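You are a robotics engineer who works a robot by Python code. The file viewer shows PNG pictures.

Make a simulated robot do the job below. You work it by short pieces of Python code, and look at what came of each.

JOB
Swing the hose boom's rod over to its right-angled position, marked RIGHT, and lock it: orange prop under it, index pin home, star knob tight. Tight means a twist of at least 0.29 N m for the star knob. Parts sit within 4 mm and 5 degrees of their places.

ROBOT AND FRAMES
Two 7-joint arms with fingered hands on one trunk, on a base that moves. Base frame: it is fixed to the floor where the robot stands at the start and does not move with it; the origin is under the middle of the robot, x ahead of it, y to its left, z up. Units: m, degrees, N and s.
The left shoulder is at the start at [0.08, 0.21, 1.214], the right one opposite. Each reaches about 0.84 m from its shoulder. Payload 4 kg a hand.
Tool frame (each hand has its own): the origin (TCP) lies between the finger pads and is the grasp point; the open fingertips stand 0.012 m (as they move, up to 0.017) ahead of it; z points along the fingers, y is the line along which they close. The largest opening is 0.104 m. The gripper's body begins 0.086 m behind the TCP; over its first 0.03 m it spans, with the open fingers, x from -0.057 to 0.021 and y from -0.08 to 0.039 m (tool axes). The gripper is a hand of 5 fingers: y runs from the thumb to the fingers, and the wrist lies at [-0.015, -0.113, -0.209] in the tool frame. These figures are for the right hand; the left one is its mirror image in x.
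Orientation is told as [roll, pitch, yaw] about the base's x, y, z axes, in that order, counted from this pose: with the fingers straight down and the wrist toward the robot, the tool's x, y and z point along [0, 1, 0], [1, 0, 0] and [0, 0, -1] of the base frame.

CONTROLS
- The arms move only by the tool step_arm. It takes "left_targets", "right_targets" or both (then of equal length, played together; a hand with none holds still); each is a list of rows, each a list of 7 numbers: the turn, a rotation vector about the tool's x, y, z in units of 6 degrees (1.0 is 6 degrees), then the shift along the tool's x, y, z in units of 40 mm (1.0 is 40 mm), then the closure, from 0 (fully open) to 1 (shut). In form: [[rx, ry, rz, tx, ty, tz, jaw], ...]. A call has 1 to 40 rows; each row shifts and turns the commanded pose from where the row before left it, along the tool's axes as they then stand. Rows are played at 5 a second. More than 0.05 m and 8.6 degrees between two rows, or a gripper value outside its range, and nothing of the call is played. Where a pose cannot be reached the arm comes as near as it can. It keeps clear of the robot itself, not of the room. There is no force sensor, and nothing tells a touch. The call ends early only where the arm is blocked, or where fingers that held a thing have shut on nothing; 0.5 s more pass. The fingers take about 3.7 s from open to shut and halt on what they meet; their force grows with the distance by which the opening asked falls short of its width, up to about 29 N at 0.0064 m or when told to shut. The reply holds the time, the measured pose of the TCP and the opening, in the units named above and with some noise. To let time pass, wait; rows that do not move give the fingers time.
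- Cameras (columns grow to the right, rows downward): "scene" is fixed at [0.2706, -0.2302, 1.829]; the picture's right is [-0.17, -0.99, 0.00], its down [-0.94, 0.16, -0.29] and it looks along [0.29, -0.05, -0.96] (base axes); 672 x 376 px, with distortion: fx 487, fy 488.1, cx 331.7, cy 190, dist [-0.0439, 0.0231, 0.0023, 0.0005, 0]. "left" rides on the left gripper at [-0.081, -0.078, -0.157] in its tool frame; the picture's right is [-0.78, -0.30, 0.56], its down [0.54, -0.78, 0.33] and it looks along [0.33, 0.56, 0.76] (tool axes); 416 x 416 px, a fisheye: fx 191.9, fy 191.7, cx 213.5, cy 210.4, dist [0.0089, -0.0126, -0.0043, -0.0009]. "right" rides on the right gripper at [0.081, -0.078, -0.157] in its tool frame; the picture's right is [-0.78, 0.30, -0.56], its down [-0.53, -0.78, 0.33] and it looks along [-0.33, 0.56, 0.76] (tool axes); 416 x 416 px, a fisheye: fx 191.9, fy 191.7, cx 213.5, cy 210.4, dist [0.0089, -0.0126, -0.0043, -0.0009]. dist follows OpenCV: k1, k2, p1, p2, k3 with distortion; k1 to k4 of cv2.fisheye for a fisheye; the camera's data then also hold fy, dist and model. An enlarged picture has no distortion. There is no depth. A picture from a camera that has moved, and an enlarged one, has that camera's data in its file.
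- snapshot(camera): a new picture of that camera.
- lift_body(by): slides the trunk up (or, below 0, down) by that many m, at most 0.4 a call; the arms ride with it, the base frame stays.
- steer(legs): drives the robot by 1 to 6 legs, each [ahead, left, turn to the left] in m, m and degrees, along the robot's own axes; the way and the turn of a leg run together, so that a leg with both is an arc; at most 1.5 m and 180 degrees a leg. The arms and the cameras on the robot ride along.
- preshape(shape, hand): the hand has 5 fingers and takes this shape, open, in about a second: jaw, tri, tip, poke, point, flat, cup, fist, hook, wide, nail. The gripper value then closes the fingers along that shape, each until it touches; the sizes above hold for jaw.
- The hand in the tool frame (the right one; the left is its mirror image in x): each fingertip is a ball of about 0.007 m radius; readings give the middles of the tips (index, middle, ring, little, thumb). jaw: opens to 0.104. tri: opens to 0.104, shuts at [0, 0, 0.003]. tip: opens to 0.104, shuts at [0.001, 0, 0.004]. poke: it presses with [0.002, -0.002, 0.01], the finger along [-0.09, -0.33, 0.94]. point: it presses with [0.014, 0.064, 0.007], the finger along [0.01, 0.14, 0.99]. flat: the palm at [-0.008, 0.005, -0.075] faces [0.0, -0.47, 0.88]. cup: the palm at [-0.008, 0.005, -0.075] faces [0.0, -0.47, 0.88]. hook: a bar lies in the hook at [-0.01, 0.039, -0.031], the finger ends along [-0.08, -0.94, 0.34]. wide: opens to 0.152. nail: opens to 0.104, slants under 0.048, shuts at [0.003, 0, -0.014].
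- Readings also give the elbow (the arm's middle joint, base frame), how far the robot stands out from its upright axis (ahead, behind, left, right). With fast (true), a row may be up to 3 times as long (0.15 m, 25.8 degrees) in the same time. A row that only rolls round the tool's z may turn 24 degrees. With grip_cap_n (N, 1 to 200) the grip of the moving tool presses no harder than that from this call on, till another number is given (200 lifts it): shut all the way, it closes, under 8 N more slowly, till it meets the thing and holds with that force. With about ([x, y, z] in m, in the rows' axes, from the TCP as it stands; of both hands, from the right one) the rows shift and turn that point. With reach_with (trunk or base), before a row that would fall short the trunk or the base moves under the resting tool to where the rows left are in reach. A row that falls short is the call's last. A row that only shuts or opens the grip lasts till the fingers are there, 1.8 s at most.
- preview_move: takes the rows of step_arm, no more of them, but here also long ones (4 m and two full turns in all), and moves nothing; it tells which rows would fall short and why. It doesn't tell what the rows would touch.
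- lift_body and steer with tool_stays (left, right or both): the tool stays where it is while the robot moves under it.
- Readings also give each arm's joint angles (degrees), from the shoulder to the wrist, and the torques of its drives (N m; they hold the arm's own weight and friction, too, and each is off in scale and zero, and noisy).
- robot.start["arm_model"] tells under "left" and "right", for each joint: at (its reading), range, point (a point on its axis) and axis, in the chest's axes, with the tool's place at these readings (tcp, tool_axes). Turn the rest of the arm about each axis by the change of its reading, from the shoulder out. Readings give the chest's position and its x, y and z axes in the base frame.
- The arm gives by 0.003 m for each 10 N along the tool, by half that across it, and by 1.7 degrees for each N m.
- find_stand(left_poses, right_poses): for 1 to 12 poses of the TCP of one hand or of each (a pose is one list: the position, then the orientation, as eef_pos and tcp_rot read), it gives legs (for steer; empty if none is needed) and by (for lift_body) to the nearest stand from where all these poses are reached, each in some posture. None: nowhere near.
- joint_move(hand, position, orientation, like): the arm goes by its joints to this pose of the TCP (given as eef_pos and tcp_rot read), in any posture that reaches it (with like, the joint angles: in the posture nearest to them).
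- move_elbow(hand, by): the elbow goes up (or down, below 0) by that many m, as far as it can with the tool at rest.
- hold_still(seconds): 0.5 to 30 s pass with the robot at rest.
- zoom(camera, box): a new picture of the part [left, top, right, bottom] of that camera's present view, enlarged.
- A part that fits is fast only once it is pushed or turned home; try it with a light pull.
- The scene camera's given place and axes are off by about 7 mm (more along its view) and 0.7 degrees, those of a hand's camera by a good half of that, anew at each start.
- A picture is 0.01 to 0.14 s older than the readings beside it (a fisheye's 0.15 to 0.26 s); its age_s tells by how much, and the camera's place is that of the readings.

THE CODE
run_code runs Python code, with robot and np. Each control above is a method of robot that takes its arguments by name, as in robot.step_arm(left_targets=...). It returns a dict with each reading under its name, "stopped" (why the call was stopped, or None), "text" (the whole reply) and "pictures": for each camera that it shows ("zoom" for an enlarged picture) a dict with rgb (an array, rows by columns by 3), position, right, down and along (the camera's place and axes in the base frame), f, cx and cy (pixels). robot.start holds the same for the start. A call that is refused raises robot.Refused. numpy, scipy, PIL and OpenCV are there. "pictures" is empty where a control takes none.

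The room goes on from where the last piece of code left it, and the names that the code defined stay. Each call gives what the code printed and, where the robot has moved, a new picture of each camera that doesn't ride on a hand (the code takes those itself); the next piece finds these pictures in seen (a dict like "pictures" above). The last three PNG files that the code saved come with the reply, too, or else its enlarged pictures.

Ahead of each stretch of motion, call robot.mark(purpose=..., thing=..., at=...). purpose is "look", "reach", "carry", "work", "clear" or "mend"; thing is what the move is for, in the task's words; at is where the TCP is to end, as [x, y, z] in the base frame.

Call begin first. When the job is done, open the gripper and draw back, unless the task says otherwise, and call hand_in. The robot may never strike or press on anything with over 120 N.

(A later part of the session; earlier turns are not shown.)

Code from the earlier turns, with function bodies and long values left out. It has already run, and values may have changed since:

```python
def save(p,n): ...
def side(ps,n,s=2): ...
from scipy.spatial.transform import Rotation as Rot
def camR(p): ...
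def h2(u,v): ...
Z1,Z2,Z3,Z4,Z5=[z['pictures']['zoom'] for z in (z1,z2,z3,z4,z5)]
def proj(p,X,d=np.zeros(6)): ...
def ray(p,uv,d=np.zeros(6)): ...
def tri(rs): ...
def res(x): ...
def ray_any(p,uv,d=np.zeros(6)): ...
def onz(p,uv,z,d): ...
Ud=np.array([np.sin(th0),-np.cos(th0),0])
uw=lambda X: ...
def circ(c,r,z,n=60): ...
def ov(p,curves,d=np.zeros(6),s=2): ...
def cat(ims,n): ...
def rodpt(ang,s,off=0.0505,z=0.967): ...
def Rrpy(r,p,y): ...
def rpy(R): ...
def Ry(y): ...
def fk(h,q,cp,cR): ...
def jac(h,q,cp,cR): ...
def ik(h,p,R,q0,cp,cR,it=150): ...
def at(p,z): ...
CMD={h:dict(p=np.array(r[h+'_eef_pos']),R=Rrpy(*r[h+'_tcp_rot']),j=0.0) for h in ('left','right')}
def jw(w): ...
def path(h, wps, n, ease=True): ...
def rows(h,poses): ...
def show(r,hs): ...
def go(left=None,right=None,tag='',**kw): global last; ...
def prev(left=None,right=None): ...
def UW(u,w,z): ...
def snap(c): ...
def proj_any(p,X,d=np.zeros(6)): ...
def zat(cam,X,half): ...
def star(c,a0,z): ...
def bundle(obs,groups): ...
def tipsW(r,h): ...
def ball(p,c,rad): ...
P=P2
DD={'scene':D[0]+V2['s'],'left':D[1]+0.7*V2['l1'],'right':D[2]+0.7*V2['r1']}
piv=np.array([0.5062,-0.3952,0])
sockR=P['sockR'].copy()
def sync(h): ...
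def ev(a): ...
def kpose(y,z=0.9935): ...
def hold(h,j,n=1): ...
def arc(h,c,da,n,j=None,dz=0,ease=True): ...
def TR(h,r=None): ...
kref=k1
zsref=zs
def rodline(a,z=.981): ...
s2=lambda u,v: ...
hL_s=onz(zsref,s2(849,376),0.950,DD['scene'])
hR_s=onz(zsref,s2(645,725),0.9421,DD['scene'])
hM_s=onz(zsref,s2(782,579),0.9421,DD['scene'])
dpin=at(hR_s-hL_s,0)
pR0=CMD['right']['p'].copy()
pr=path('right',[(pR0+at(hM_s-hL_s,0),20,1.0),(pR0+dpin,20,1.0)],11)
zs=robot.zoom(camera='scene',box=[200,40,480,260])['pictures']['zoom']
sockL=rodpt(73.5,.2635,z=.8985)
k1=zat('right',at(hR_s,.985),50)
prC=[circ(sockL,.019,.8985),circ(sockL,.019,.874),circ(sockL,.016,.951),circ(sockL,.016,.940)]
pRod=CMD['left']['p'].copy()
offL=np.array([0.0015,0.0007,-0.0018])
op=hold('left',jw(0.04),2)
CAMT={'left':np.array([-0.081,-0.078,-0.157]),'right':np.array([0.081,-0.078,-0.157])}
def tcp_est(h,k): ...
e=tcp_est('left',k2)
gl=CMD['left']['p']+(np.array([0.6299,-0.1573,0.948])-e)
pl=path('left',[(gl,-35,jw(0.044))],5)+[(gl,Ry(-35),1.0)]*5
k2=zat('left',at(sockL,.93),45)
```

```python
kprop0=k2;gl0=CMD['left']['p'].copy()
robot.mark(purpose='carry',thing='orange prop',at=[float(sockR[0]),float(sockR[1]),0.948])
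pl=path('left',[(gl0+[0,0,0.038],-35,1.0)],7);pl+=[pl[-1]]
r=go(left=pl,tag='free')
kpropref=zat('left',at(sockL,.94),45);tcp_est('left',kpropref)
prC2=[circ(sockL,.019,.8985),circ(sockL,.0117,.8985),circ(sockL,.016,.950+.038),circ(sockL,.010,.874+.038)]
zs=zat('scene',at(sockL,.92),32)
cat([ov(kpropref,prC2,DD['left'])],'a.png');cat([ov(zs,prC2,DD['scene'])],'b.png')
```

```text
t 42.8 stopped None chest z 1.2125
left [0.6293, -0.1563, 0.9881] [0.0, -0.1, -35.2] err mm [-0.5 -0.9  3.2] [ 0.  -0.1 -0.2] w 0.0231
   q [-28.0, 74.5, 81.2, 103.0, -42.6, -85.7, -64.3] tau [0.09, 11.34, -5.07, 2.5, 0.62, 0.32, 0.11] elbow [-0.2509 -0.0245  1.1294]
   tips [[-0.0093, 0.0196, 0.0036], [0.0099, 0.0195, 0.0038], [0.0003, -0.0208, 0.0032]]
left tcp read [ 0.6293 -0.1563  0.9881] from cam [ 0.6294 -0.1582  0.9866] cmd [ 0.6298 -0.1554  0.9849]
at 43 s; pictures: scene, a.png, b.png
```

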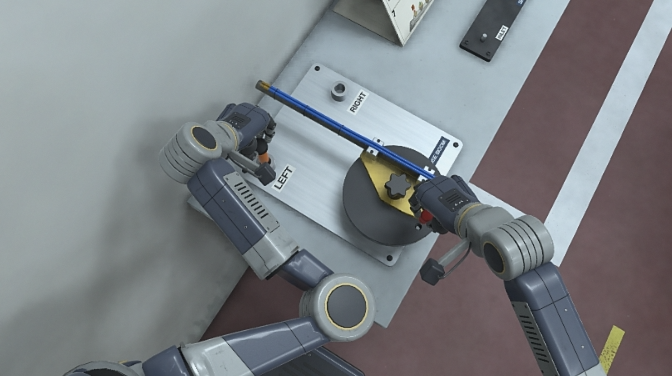

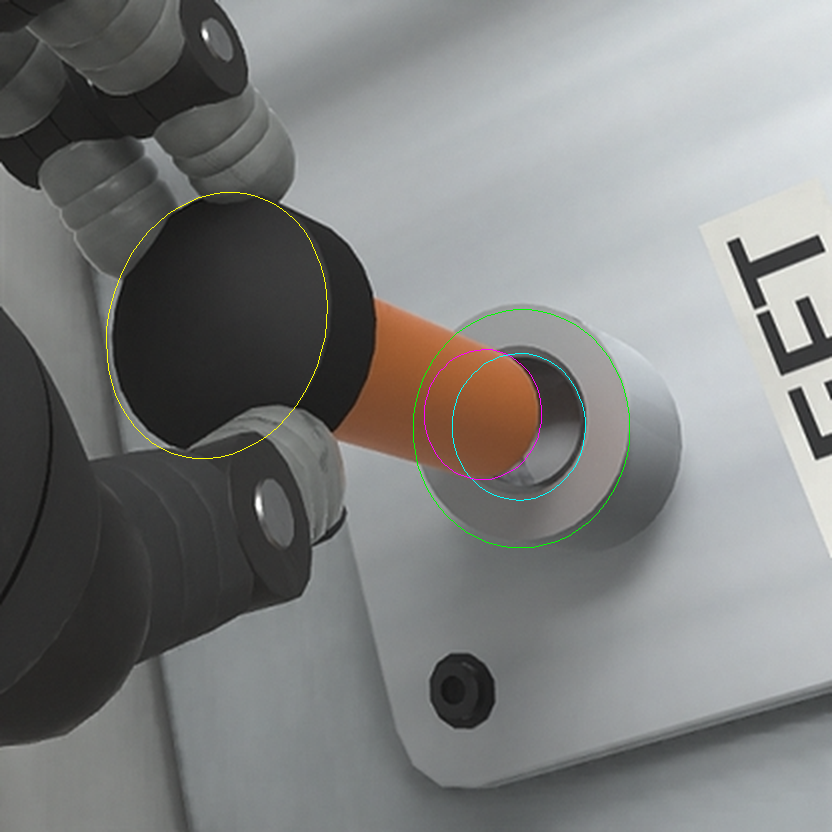

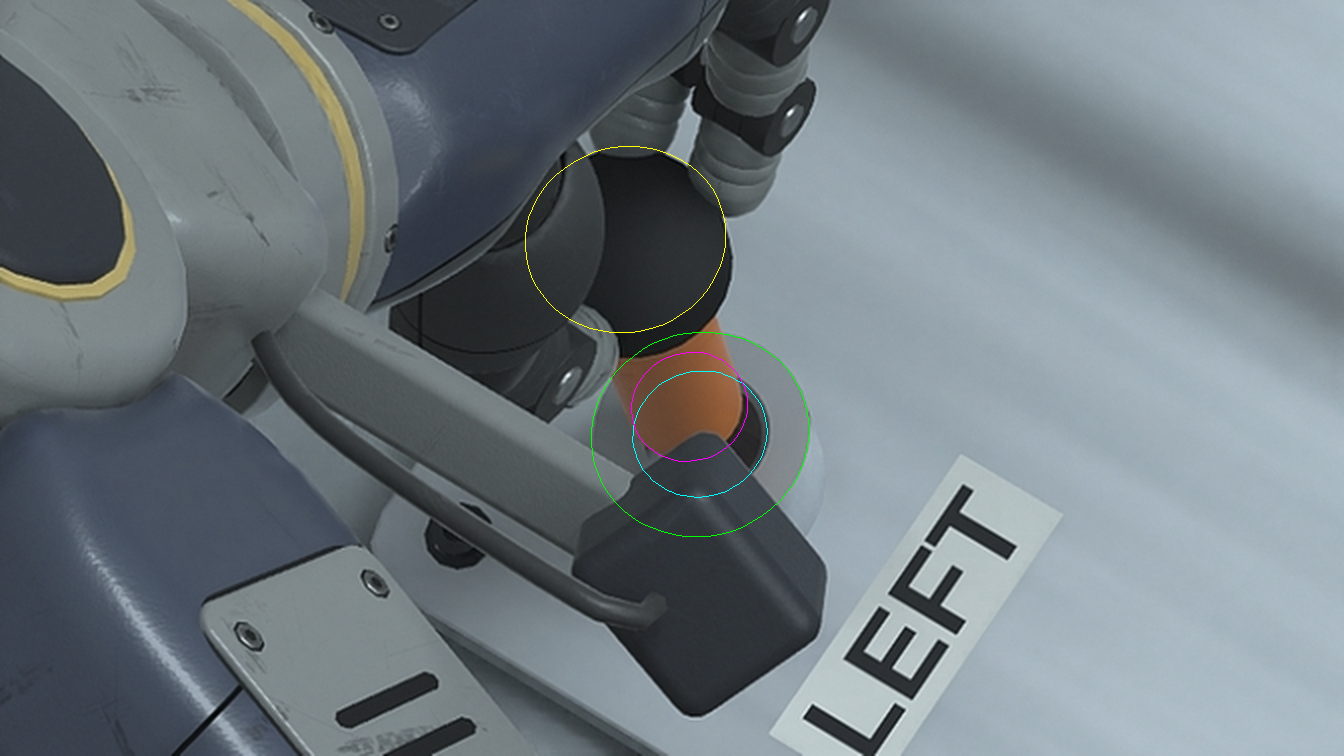

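```python
dS=at(sockR-np.array([0.6297,-0.1574,0]),0);gR=gl0+dS
pl=path('left',[(gl0+0.13*dS+[0,0,0.115],-35,1.0),(gl0+0.5*dS+[0,0,0.14],-35,1.0),(gl0+0.9*dS+[0,0,0.115],-35,1.0),(gR+[0,0,0.038],-35,1.0)],18);pl+=[pl[-1]]*2
print([ (round(uw(p)[0],3),round(p[2]-gl0[2]+0.874,3)) for p,_,_ in pl])
prev(left=pl)
r=go(left=pl,tag='free')
k2=zat('left',at(sockR,.94),45);tcp_est('left',k2)
prC3=[circ(sockR,.019,.8985),circ(sockR,.0117,.8985),circ(sockR,.016,.950+.038),circ(sockR,.010,.874+.038)]
zs=zat('scene',at(sockR,.92),32);k1=zat('right',at(sockR,.92),25)
cat([ov(k2,prC3,DD['left']),ov(k1,prC3,DD['right'])],'a.png');cat([ov(zs,prC3,DD['scene'])],'b.png')
```

```text
[(np.float64(-0.066), np.float64(0.923)), (np.float64(-0.064), np.float64(0.937)), (np.float64(-0.059), np.float64(0.954)), (np.float64(-0.052), np.float64(0.971)), (np.float64(-0.042), np.float64(0.985)), (np.float64(-0.028), np.float64(0.995)), (np.float64(-0.007), np.float64(1.005)), (np.float64(0.02), np.float64(1.012)), (np.float64(0.046), np.float64(1.014)), (np.float64(0.073), np.float64(1.011)), (np.float64(0.101), np.float64(1.005)), (np.float64(0.123), np.float64(0.996)), (np.float64(0.136), np.float64(0.986)), (np.float64(0.144), np.float64(0.972)), (np.float64(0.15), np.float64(0.955)), (np.float64(0.153), np.float64(0.938)), (np.float64(0.155), np.float64(0.923)), (np.float64(0.155), np.float64(0.912)), (np.float64(0.155), np.float64(0.912)), (np.float64(0.155), np.float64(0.912))]
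every row is in reach
left fingertips at the last pose, as now bent (base frame): [[0.778, -0.353, 0.983], [0.788, -0.338, 0.983], [0.779, -0.311, 1.053], [0.785, -0.301, 1.058], [0.751, -0.323, 0.984]]
t 47.1 stopped None chest z 1.2145
left [0.7677, -0.3346, 0.9868] [-0.1, -0.1, -35.2] err mm [-0.5 -0.5  1.9] [-0.1 -0.1 -0.2] w 0.0232
   q [-10.8, 80.5, 70.4, 43.0, -53.1, -61.9, -26.9] tau [-0.49, 18.26, -3.78, 3.98, 0.22, 0.81, 0.08] elbow [-0.2121  0.0575  1.1584]
   tips [[-0.0076, 0.0177, 0.0038], [0.0099, 0.0195, 0.0038], [0.0003, -0.0208, 0.0032]]
left tcp read [ 0.7677 -0.3346  0.9868] from cam [ 0.7681 -0.3362  0.9844] cmd [ 0.7682 -0.3341  0.9849]
at 47 s; pictures: scene, a.png, b.png
```

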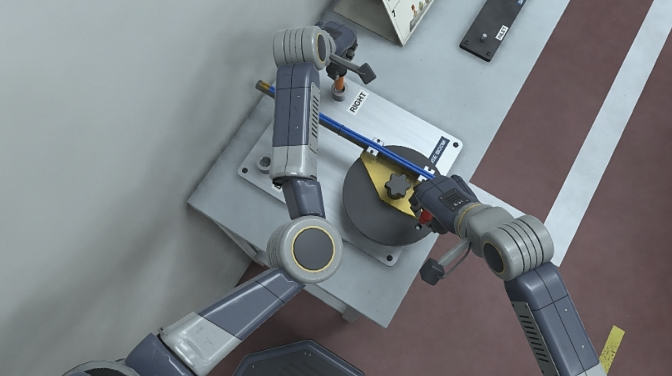

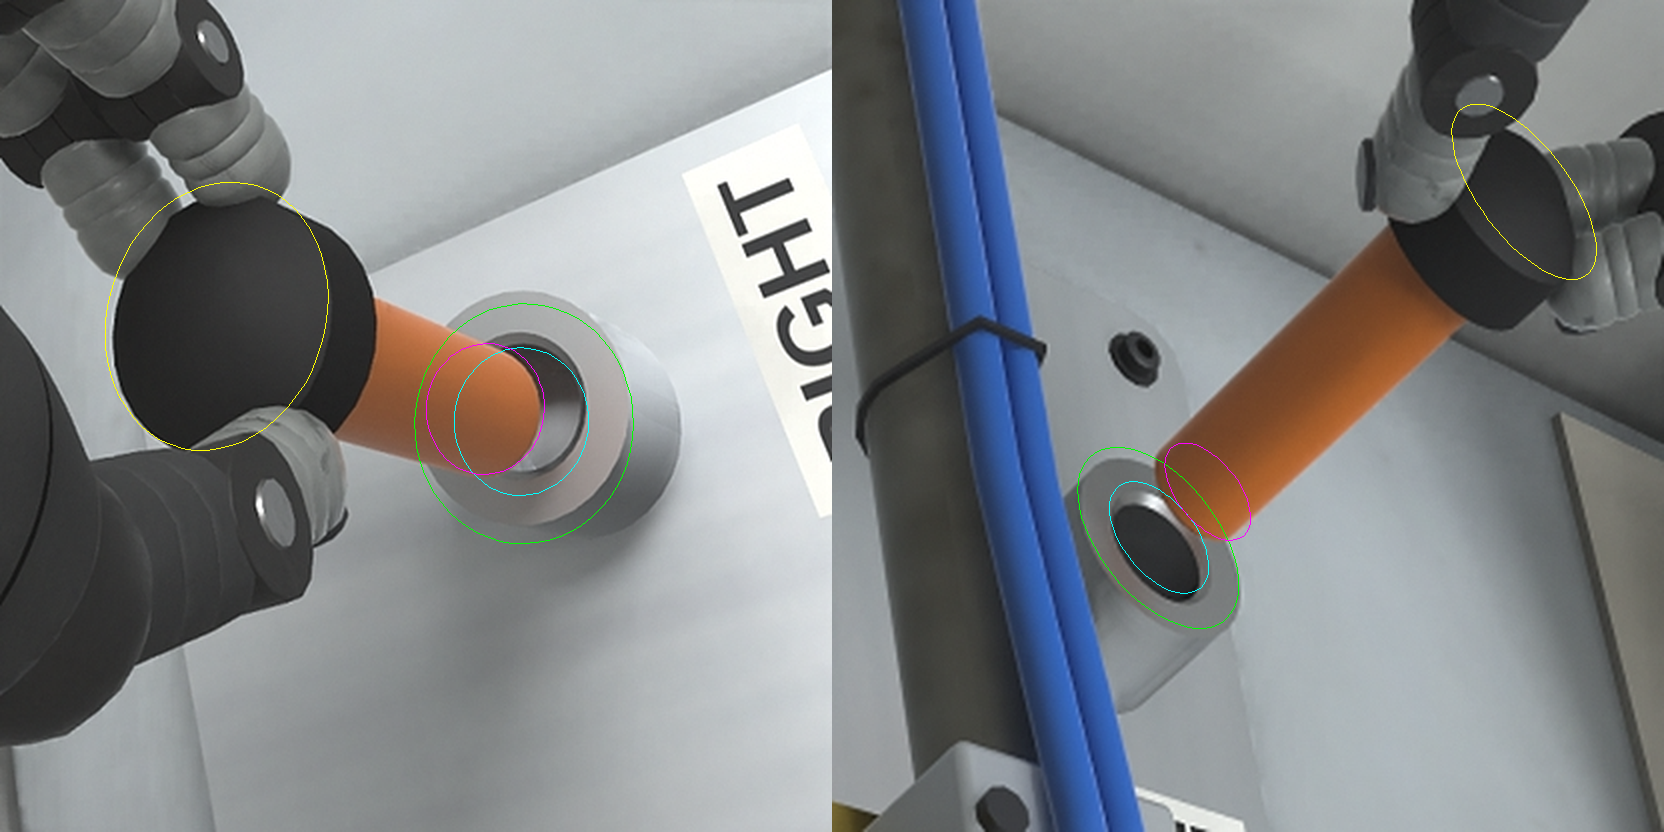

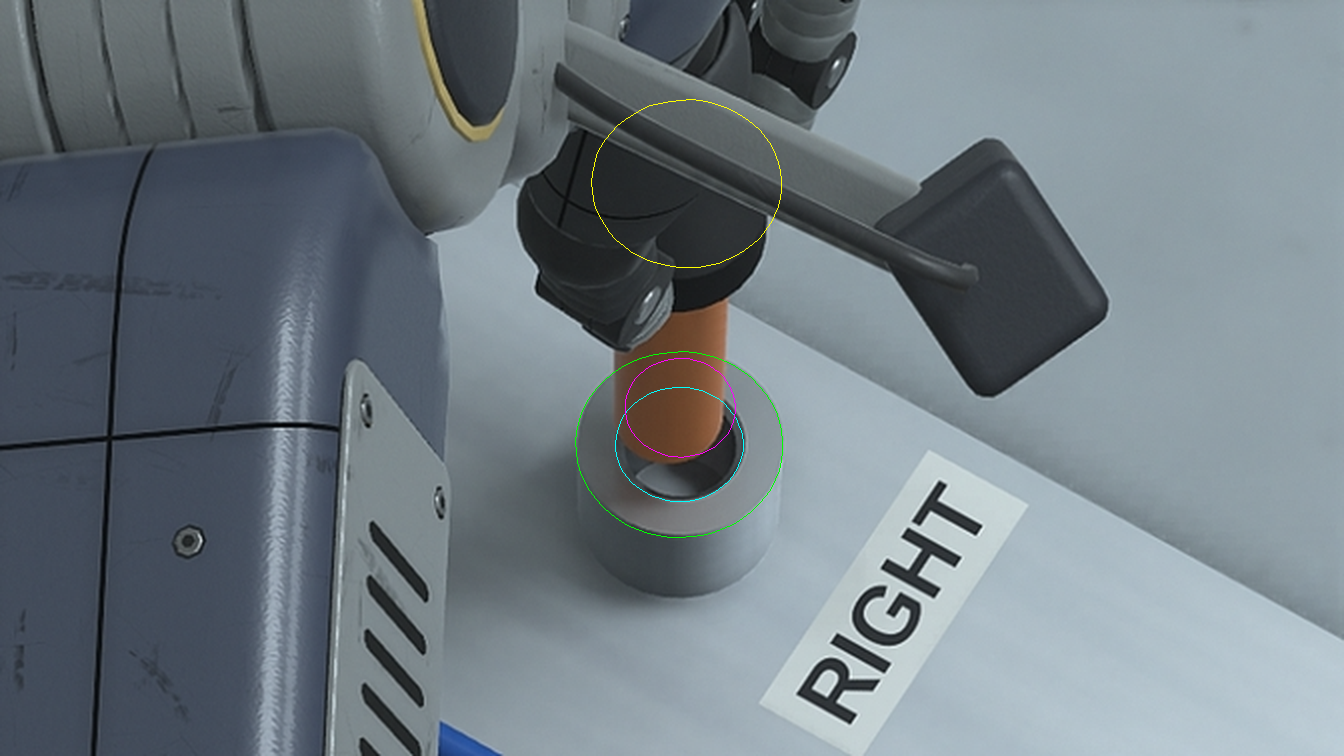

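```python
def withpose(k,kp):
    d=dict(k)
    for n in ('position','right','down','along'): d[n]=kp[n]
    return d
a=onz(withpose(kpropref,k2),h2(521,422),.8985,DD['left']);b=onz(k2,h2(521,409),.8985,DD['left']);print('left cam',b-a)
print('scene',onz(zs,s2(680,407),.912,DD['scene'])-onz(zs,s2(670,411),.912,DD['scene']))
cor=at(b-a,0)
assert np.linalg.norm(cor)<0.004
gR=gR+cor
pl=path('left',[(gR+[0,0,0.030],-35,1.0),(gR+[0,0,0.016],-35,1.0)],6);pl+=[pl[-1]]
r=go(left=pl,tag='propin')
k2=zat('left',at(sockR,.93),45);tcp_est('left',k2)
zs=zat('scene',at(sockR,.92),32);k1=zat('right',at(sockR,.92),25)
cat([ov(k2,[],DD['left']),ov(k1,[],DD['right'])],'a.png');cat([ov(zs,[],DD['scene'])],'b.png')
```

```text
left cam [ 0.001  -0.0018  0.    ]
scene [ 0.0005 -0.0019 -0.    ]
t 48.9 stopped None chest z 1.2145
left [0.7684, -0.3363, 0.9637] [-0.1, -0.1, -35.2] err mm [-0.8 -0.4  0.8] [-0.1 -0.1 -0.2] w 0.0231
   q [-10.3, 78.5, 70.6, 41.6, -52.1, -59.6, -26.6] tau [-0.23, 18.31, -3.55, 3.95, 0.23, 0.81, 0.07] elbow [-0.2155  0.0574  1.1473]
   tips [[-0.0076, 0.0177, 0.0038], [0.0099, 0.0195, 0.0038], [0.0003, -0.0208, 0.0032]]
left tcp read [ 0.7684 -0.3363  0.9637] from cam [ 0.7697 -0.3379  0.9638] cmd [ 0.7692 -0.3359  0.9629]
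at 49 s; pictures: scene, a.png, b.png
```

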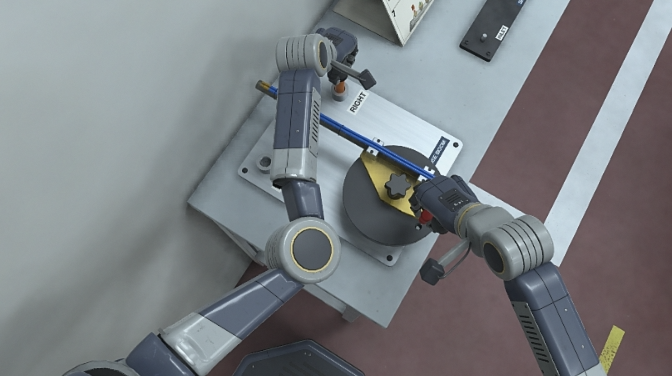

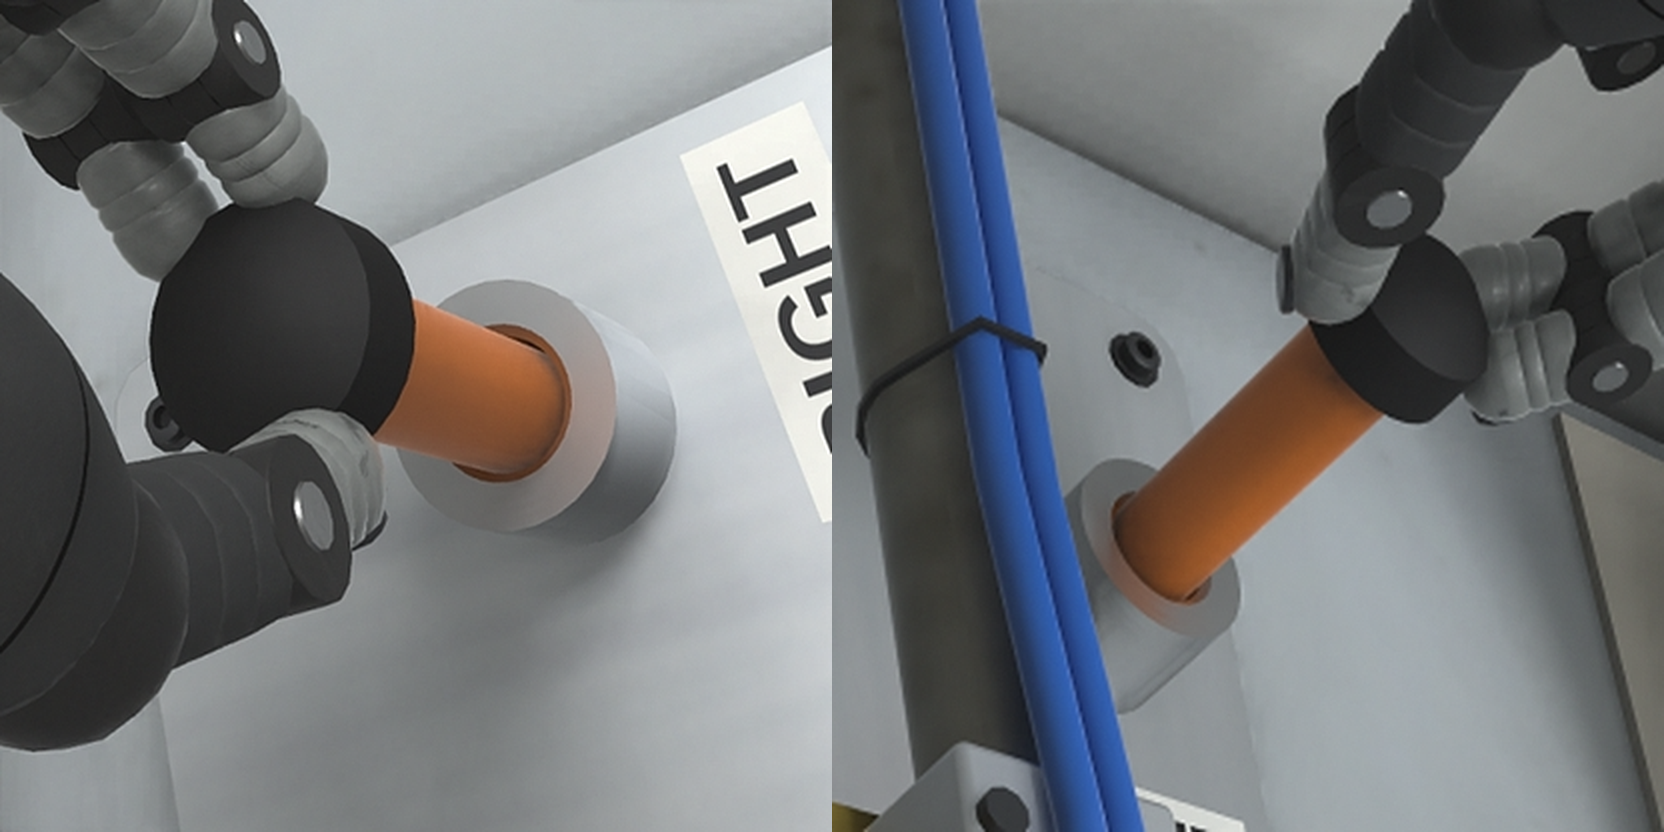

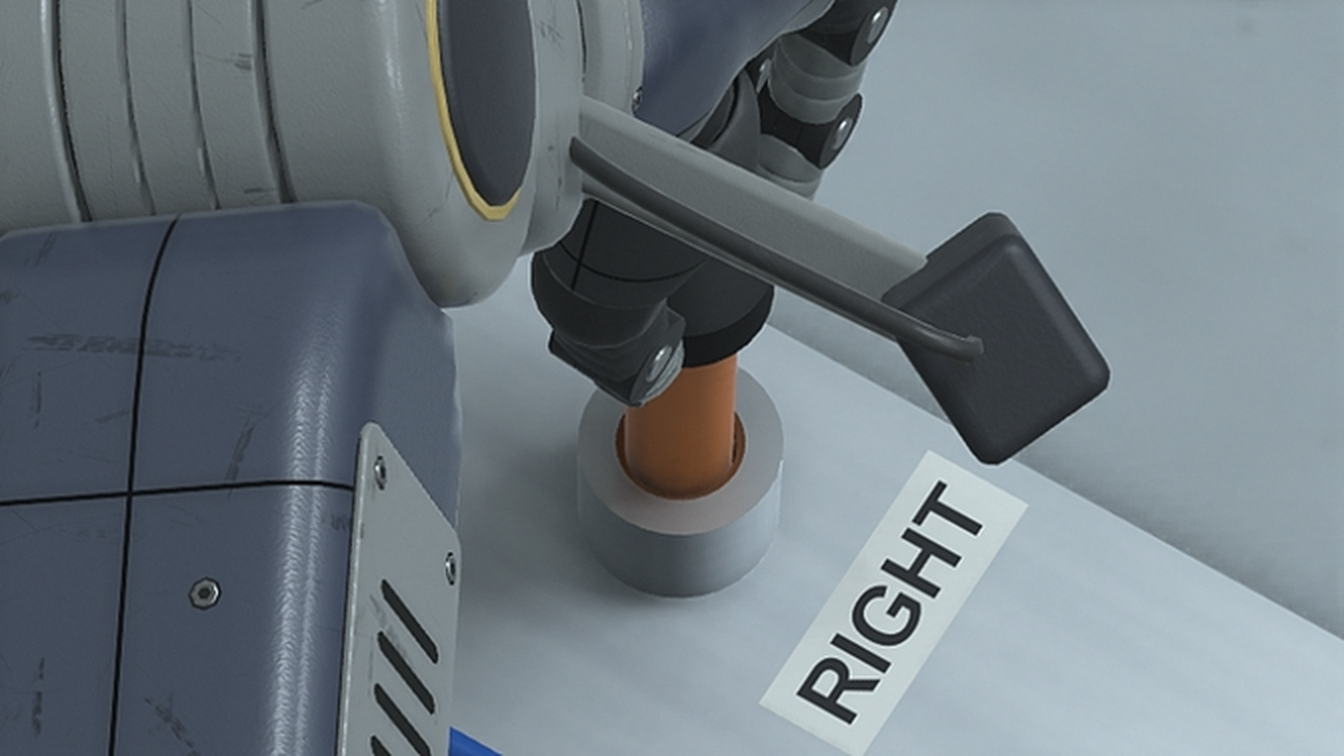

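```python
pl=path('left',[(gR+[0,0,-0.001],-35,1.0)],5);pl+=[pl[-1]]
r=go(left=pl,tag='propseat')
k2=zat('left',at(sockR,.93),45);tcp_est('left',k2)
prC4=[circ(sockR,.019,.8985),circ(sockR,.016,.950),circ(sockR,.016,.940)]
cat([ov(kprop0,[],DD['left']),ov(k2,prC4,DD['left'])],'a.png')
```

```text
t 50.3 stopped None chest z 1.2137
left [0.7698, -0.3365, 0.9498] [-0.1, -0.2, -35.2] err mm [ 0.6 -0.6  3.9] [-0.1 -0.2 -0.2] w 0.0231
   q [-10.5, 77.8, 73.0, 41.3, -52.9, -57.5, -27.4] tau [-0.57, 17.04, -3.19, 4.0, 0.23, 0.62, -0.01] elbow [-0.2155  0.0573  1.1443]
   tips [[-0.0076, 0.0177, 0.0038], [0.0099, 0.0195, 0.0038], [0.0003, -0.0208, 0.0032]]
left tcp read [ 0.7698 -0.3365  0.9498] from cam [ 0.7684 -0.3371  0.9477] cmd [ 0.7692 -0.3359  0.9459]
at 50 s; pictures: scene, a.png
```

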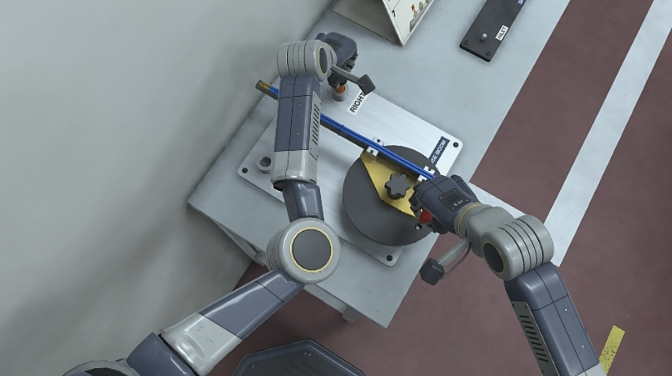

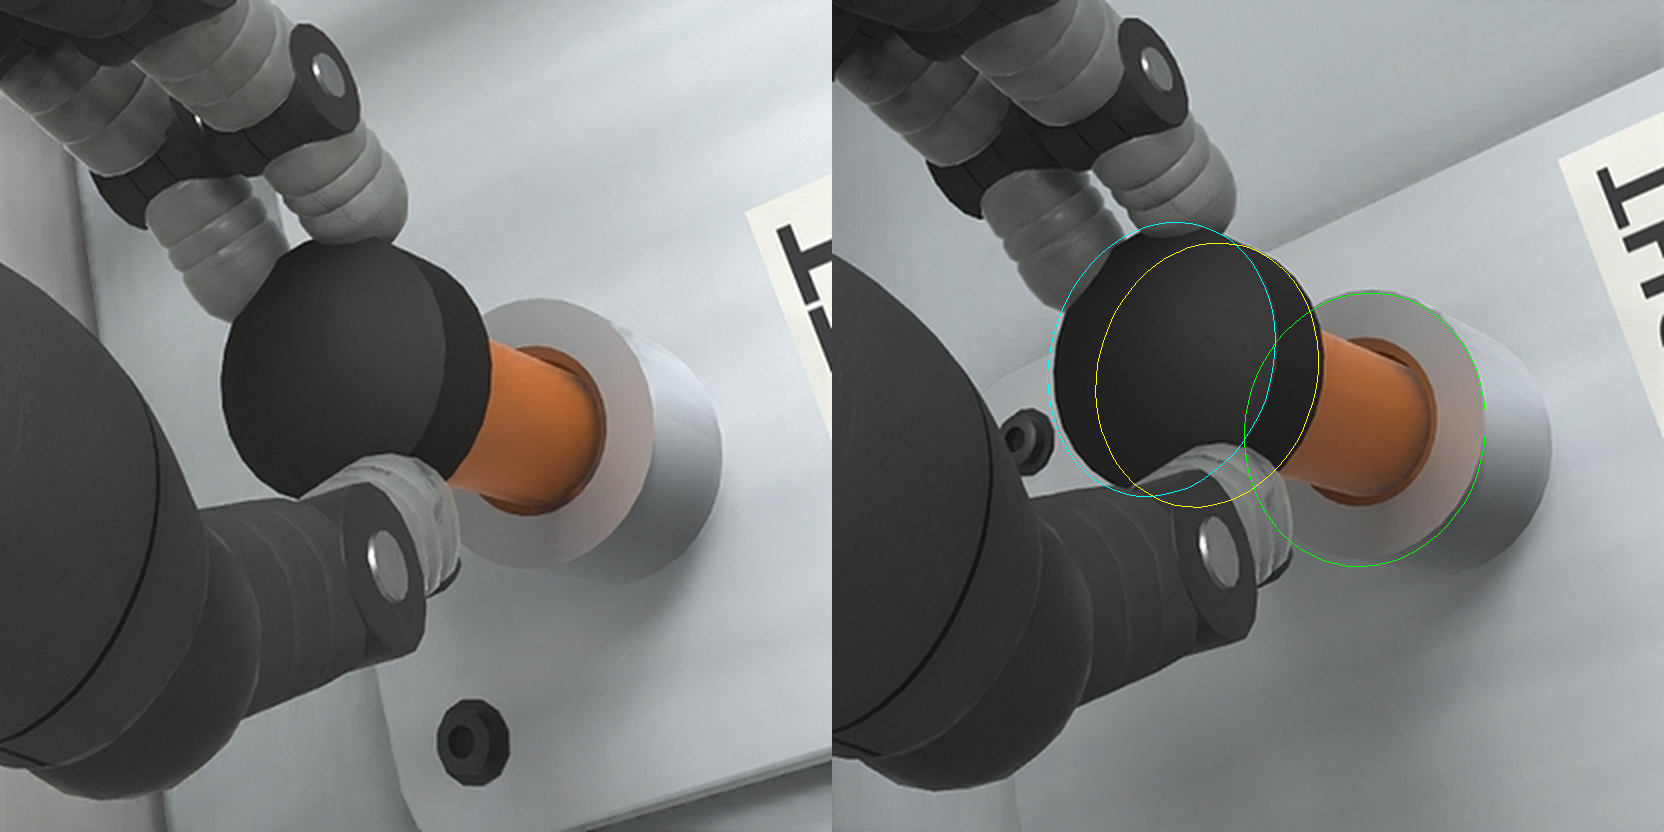

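```python
robot.mark(purpose='reach',thing='hose boom rod',at=[float(x) for x in rodpt(48.5,.21)])
op=hold('left',jw(0.044),2);CMD['left']['j']=jw(0.044)
p0=CMD['left']['p'].copy()
pl=op+path('left',[(p0+[0,0,0.024],-35,jw(0.046)),(at(0.6*p0+0.4*pRod,1.004),-38,jw(0.046)),(at(pRod,1.000),-41.5,jw(0.044)),(pRod,-41.5,jw(0.038))],15)
for p,R,j in pl: print(np.round(uw(p),3),end=' ')
prev(left=pl)
r=go(left=pl,tag='free')
k2=zat('left',rodpt(48.5,.21),60)
zs=robot.zoom(camera='scene',box=[200,40,480,260])['pictures']['zoom']
cat([ov(zs,[rodline(48.5)],DD['scene'])],'b.png');cat([ov(k2,[np.array([rodpt(48.5,s,z=.981) for s in (.1,.3)])],DD['left']),ov(zat('left',at(sockR,.92),35),prC4,DD['left'])],'a.png')
```

```text
[0.157 0.219 0.946] [0.157 0.219 0.946] [0.157 0.219 0.951] [0.157 0.219 0.958] [0.157 0.219 0.967] [0.155 0.219 0.977] [0.146 0.218 0.988] [0.131 0.217 0.999] [0.115 0.215 1.004] [0.096 0.214 1.004] [0.074 0.212 1.003] [0.057 0.211 1.002] [0.05 0.21 1.  ] [0.05  0.21  0.994] [0.05  0.21  0.984] [0.05  0.21  0.974] [0.05  0.21  0.967] every row is in reach
left fingertips at the last pose, as now bent (base frame): [[0.691, -0.29, 0.965], [0.703, -0.277, 0.965], [0.696, -0.25, 1.035], [0.703, -0.24, 1.04], [0.668, -0.258, 0.966]]
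t 55.0 stopped None chest z 1.2133
left [0.6827, -0.2719, 0.9697] [0.1, -0.4, -41.3] err mm [-0.5 -0.5  2.7] [ 0.1 -0.4  0.2] w 0.0391
   q [-25.6, 74.7, 77.5, 77.5, -43.4, -73.9, -51.2] tau [-0.08, 14.24, -4.99, 3.42, 0.5, 0.53, 0.05] elbow [-0.2435 -0.0113  1.1277]
   tips [[-0.0091, 0.026, 0.0033], [0.0083, 0.0267, 0.0038], [-0.0005, -0.0267, 0.0029]]
at 55 s; pictures: scene, b.png, a.png
```

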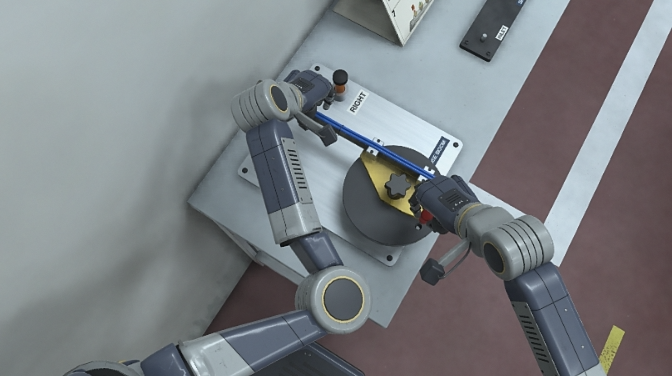

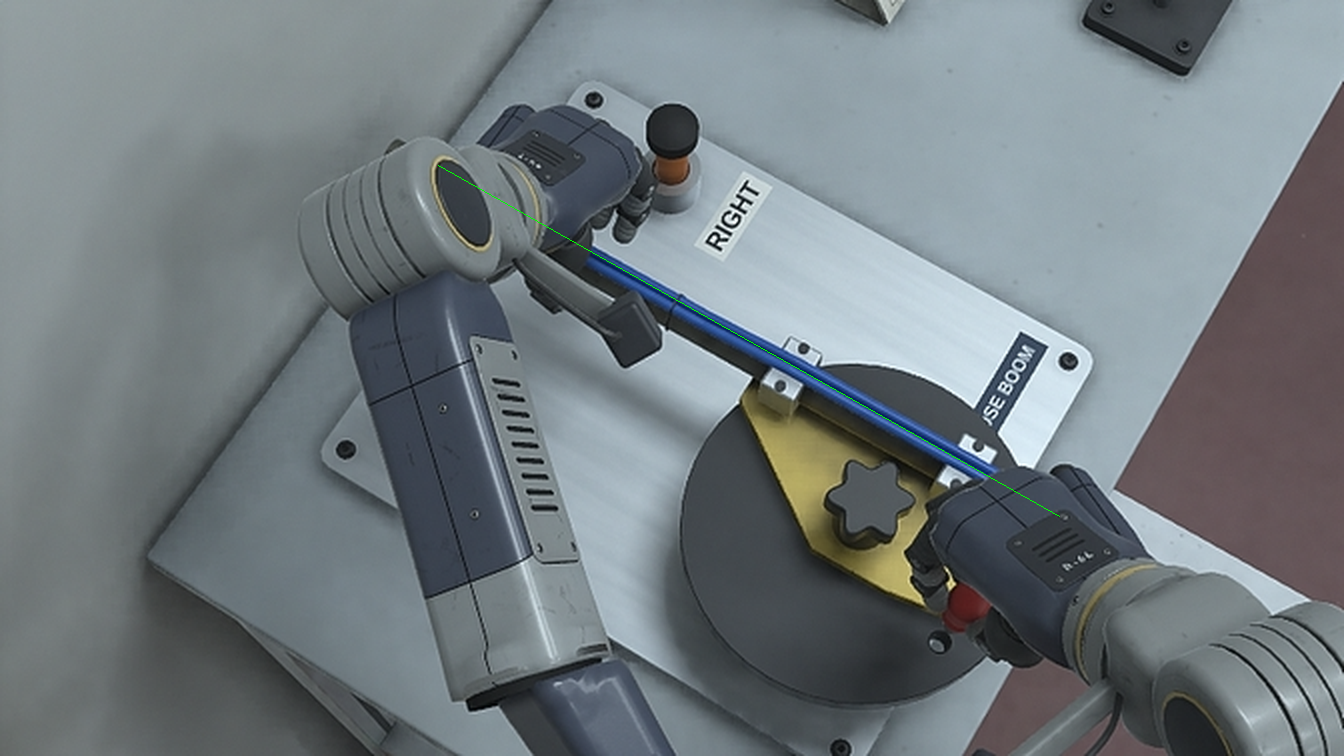

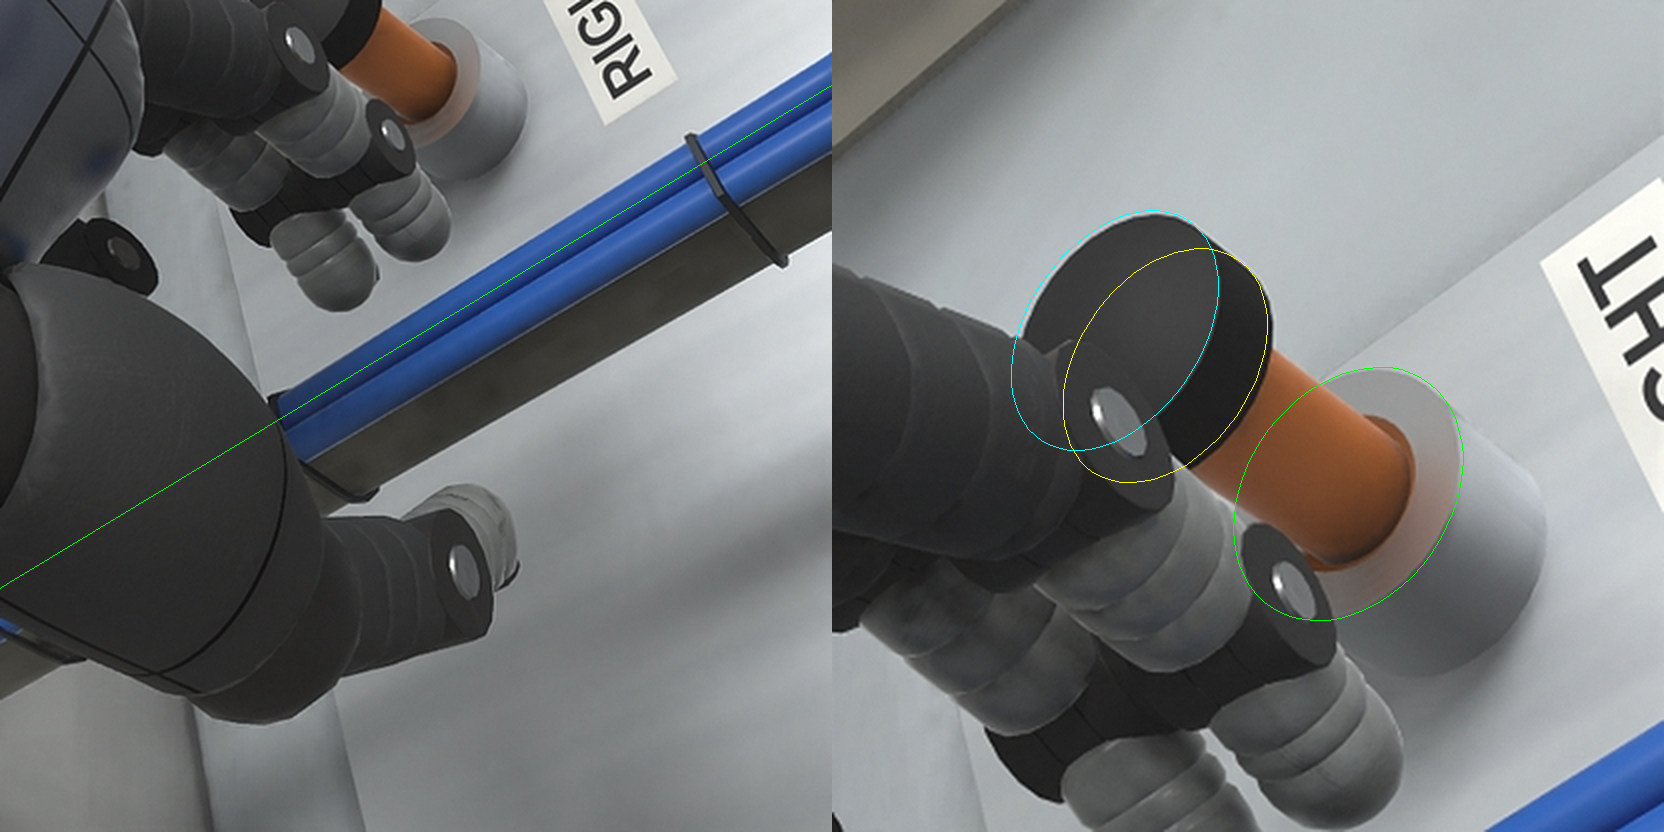

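```python
robot.mark(purpose='work',thing='hose boom rod',at=[float(x) for x in rodpt(23.4,.21)])
pl=hold('left',1.0,3)+arc('left',piv,-25.3,15,j=1.0);pl+=[pl[-1]]
prev(left=pl)
r=go(left=pl,tag='swing50',grip_cap_n=12)
zs=robot.zoom(camera='scene',box=[200,10,480,260])['pictures']['zoom']
cat([ov(zs,[rodline(23.5)],DD['scene'])],'b.png')
zs2=zat('scene',at(hR_s,.96),32)
hc=[circ(hR_s,.0066,.950),circ(hR_s,.005,.9421)]
cat([ov(zs2,hc,DD['scene'])],'c.png')
k1=zat('right',at(hR_s,.985),50)
cat([ov(kref,[]),ov(k1,[],DD['right'])],'a.png')
print([k[n] for k in (kref,k1) for n in ('f','cx','cy')])
```

```text
every row is in reach
left fingertips at the last pose, as now bent (base frame): [[0.721, -0.386, 0.966], [0.737, -0.379, 0.966], [0.739, -0.342, 1.024], [0.75, -0.337, 1.031], [0.708, -0.334, 0.966]]
t 60.3 stopped None chest z 1.2154
left [0.7196, -0.3573, 0.9706] [-0.1, -0.1, -66.7] err mm [0.5 1.6 3.6] [-0.1 -0.1  0.1] w 0.0127
   q [-10.0, 80.3, 74.0, 42.6, -40.1, -73.3, -60.2] tau [-1.61, 16.2, -2.45, 1.96, 0.84, 0.04, 0.17] elbow [-0.21    0.0619  1.1581]
   tips [[-0.0091, 0.0112, 0.0038], [0.0076, 0.0111, 0.0041], [0.0001, -0.0183, 0.0026]]
[706.2, 296.1, 36.3, 703.0, 296.2, 28.1]
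at 60 s; pictures: scene, b.png, c.png, a.png
```

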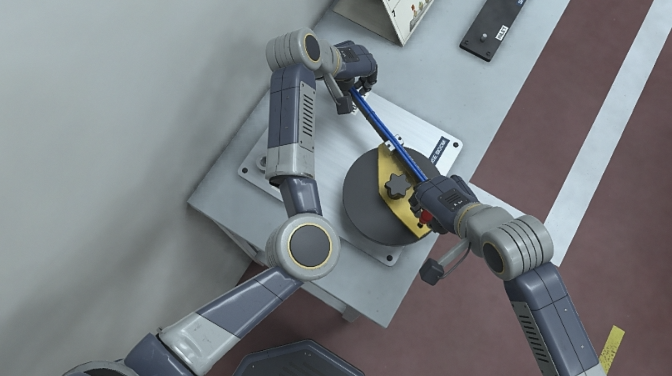

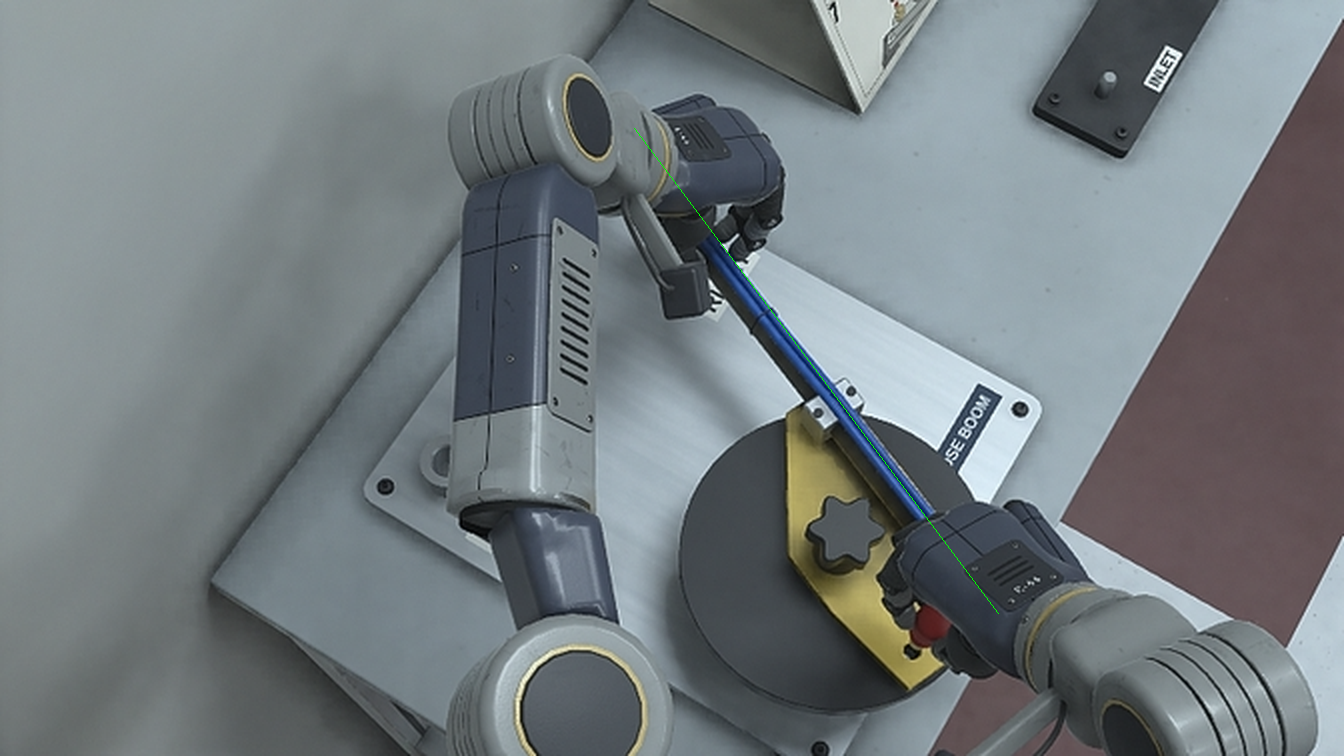

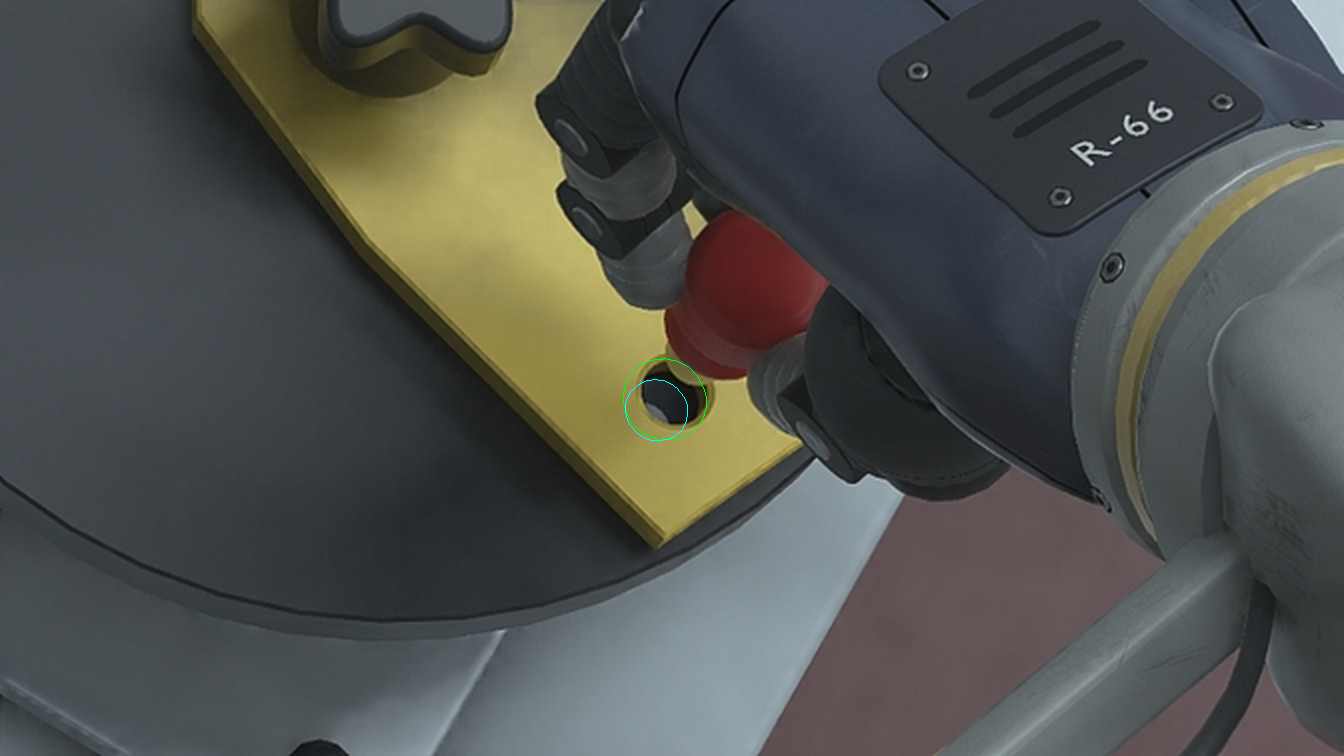

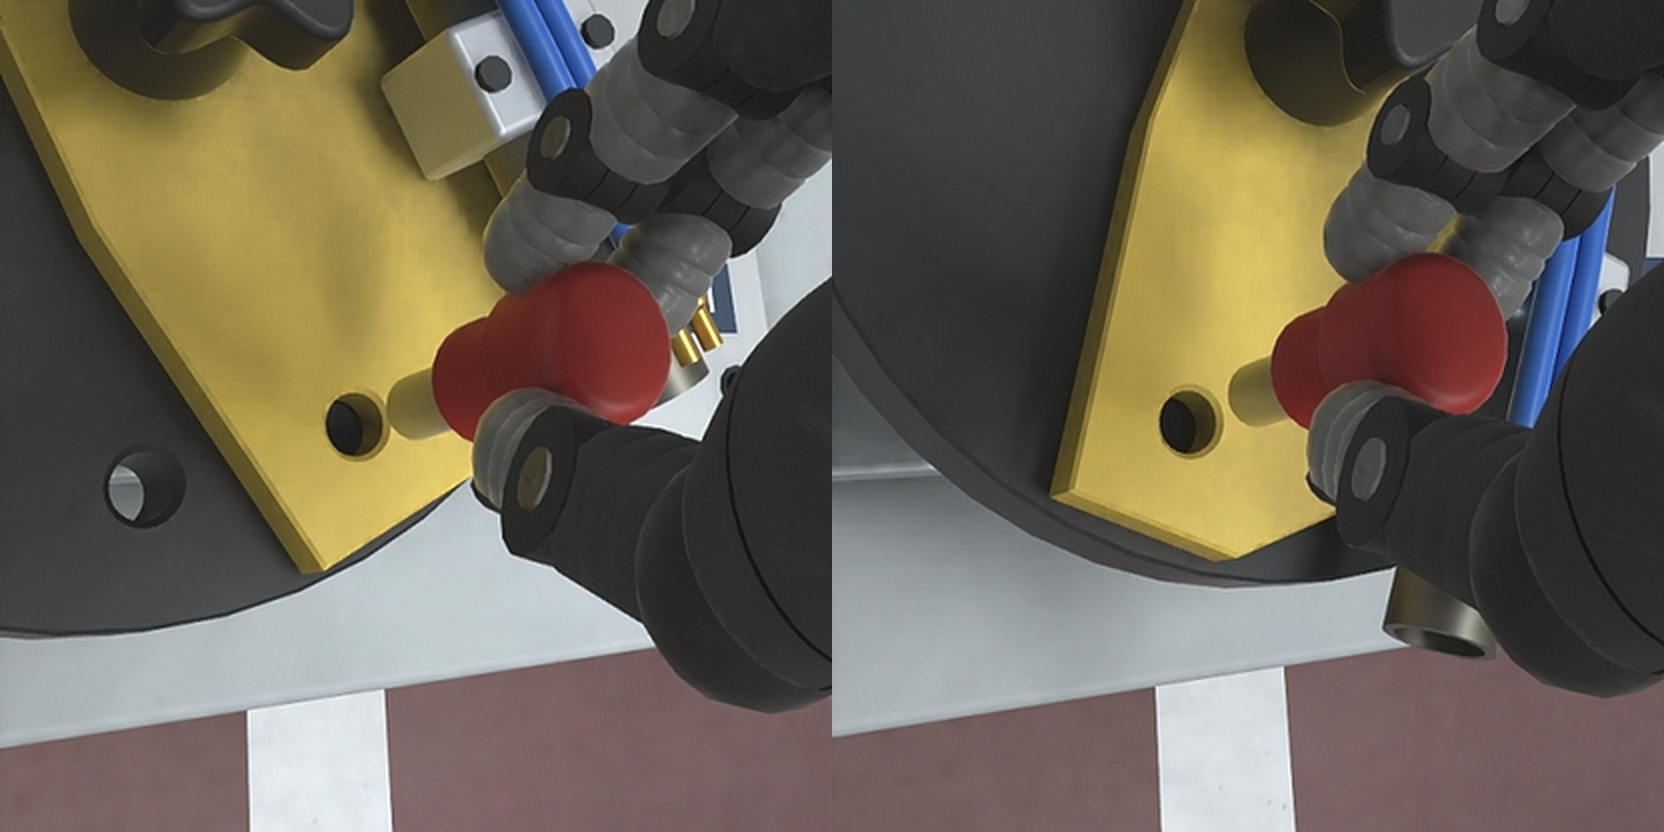

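```python
yh=onz(zs2,s2(674,394),0.950,DD['scene']);print(yh,np.degrees(np.arctan2(*(yh-piv)[[1,0]])),np.linalg.norm((yh-piv)[:2]))
k2=zat('left',at(sockR,.92),45);k3=zat('right',at(sockR,.93),25)
cat([ov(k2,prC4,DD['left']),ov(k3,prC4,DD['right'])],'a.png')
def rotp(X,a): return piv+Rot.from_euler('z',a,degrees=True).apply(X-piv)
zs3=zat('scene',rotp(P['D'],-50),32)
cat([ov(zs3,[rotp(P['D'],-50),rotp(P['E'],-50),rodline(23.5)],DD['scene'])],'b.png')
for n,uv in (('D',(215,99)),('E',(219,62))):
    x=onz(Z2,uv,.9809,DD['scene']);print(n,x,np.degrees(np.arctan2(*(x-piv)[[1,0]])),np.linalg.norm((x-piv)[:2]))
```

```text
[ 0.4358 -0.4279  0.95  ] -155.0720996149867 0.07759344111952797
D [ 0.5633 -0.3347  0.9809] 46.68153664949437 0.08319079526651256
E [ 0.5878 -0.3419  0.9809] 33.12986484354337 0.09745925032887173
at 60 s; pictures: a.png, b.png
```

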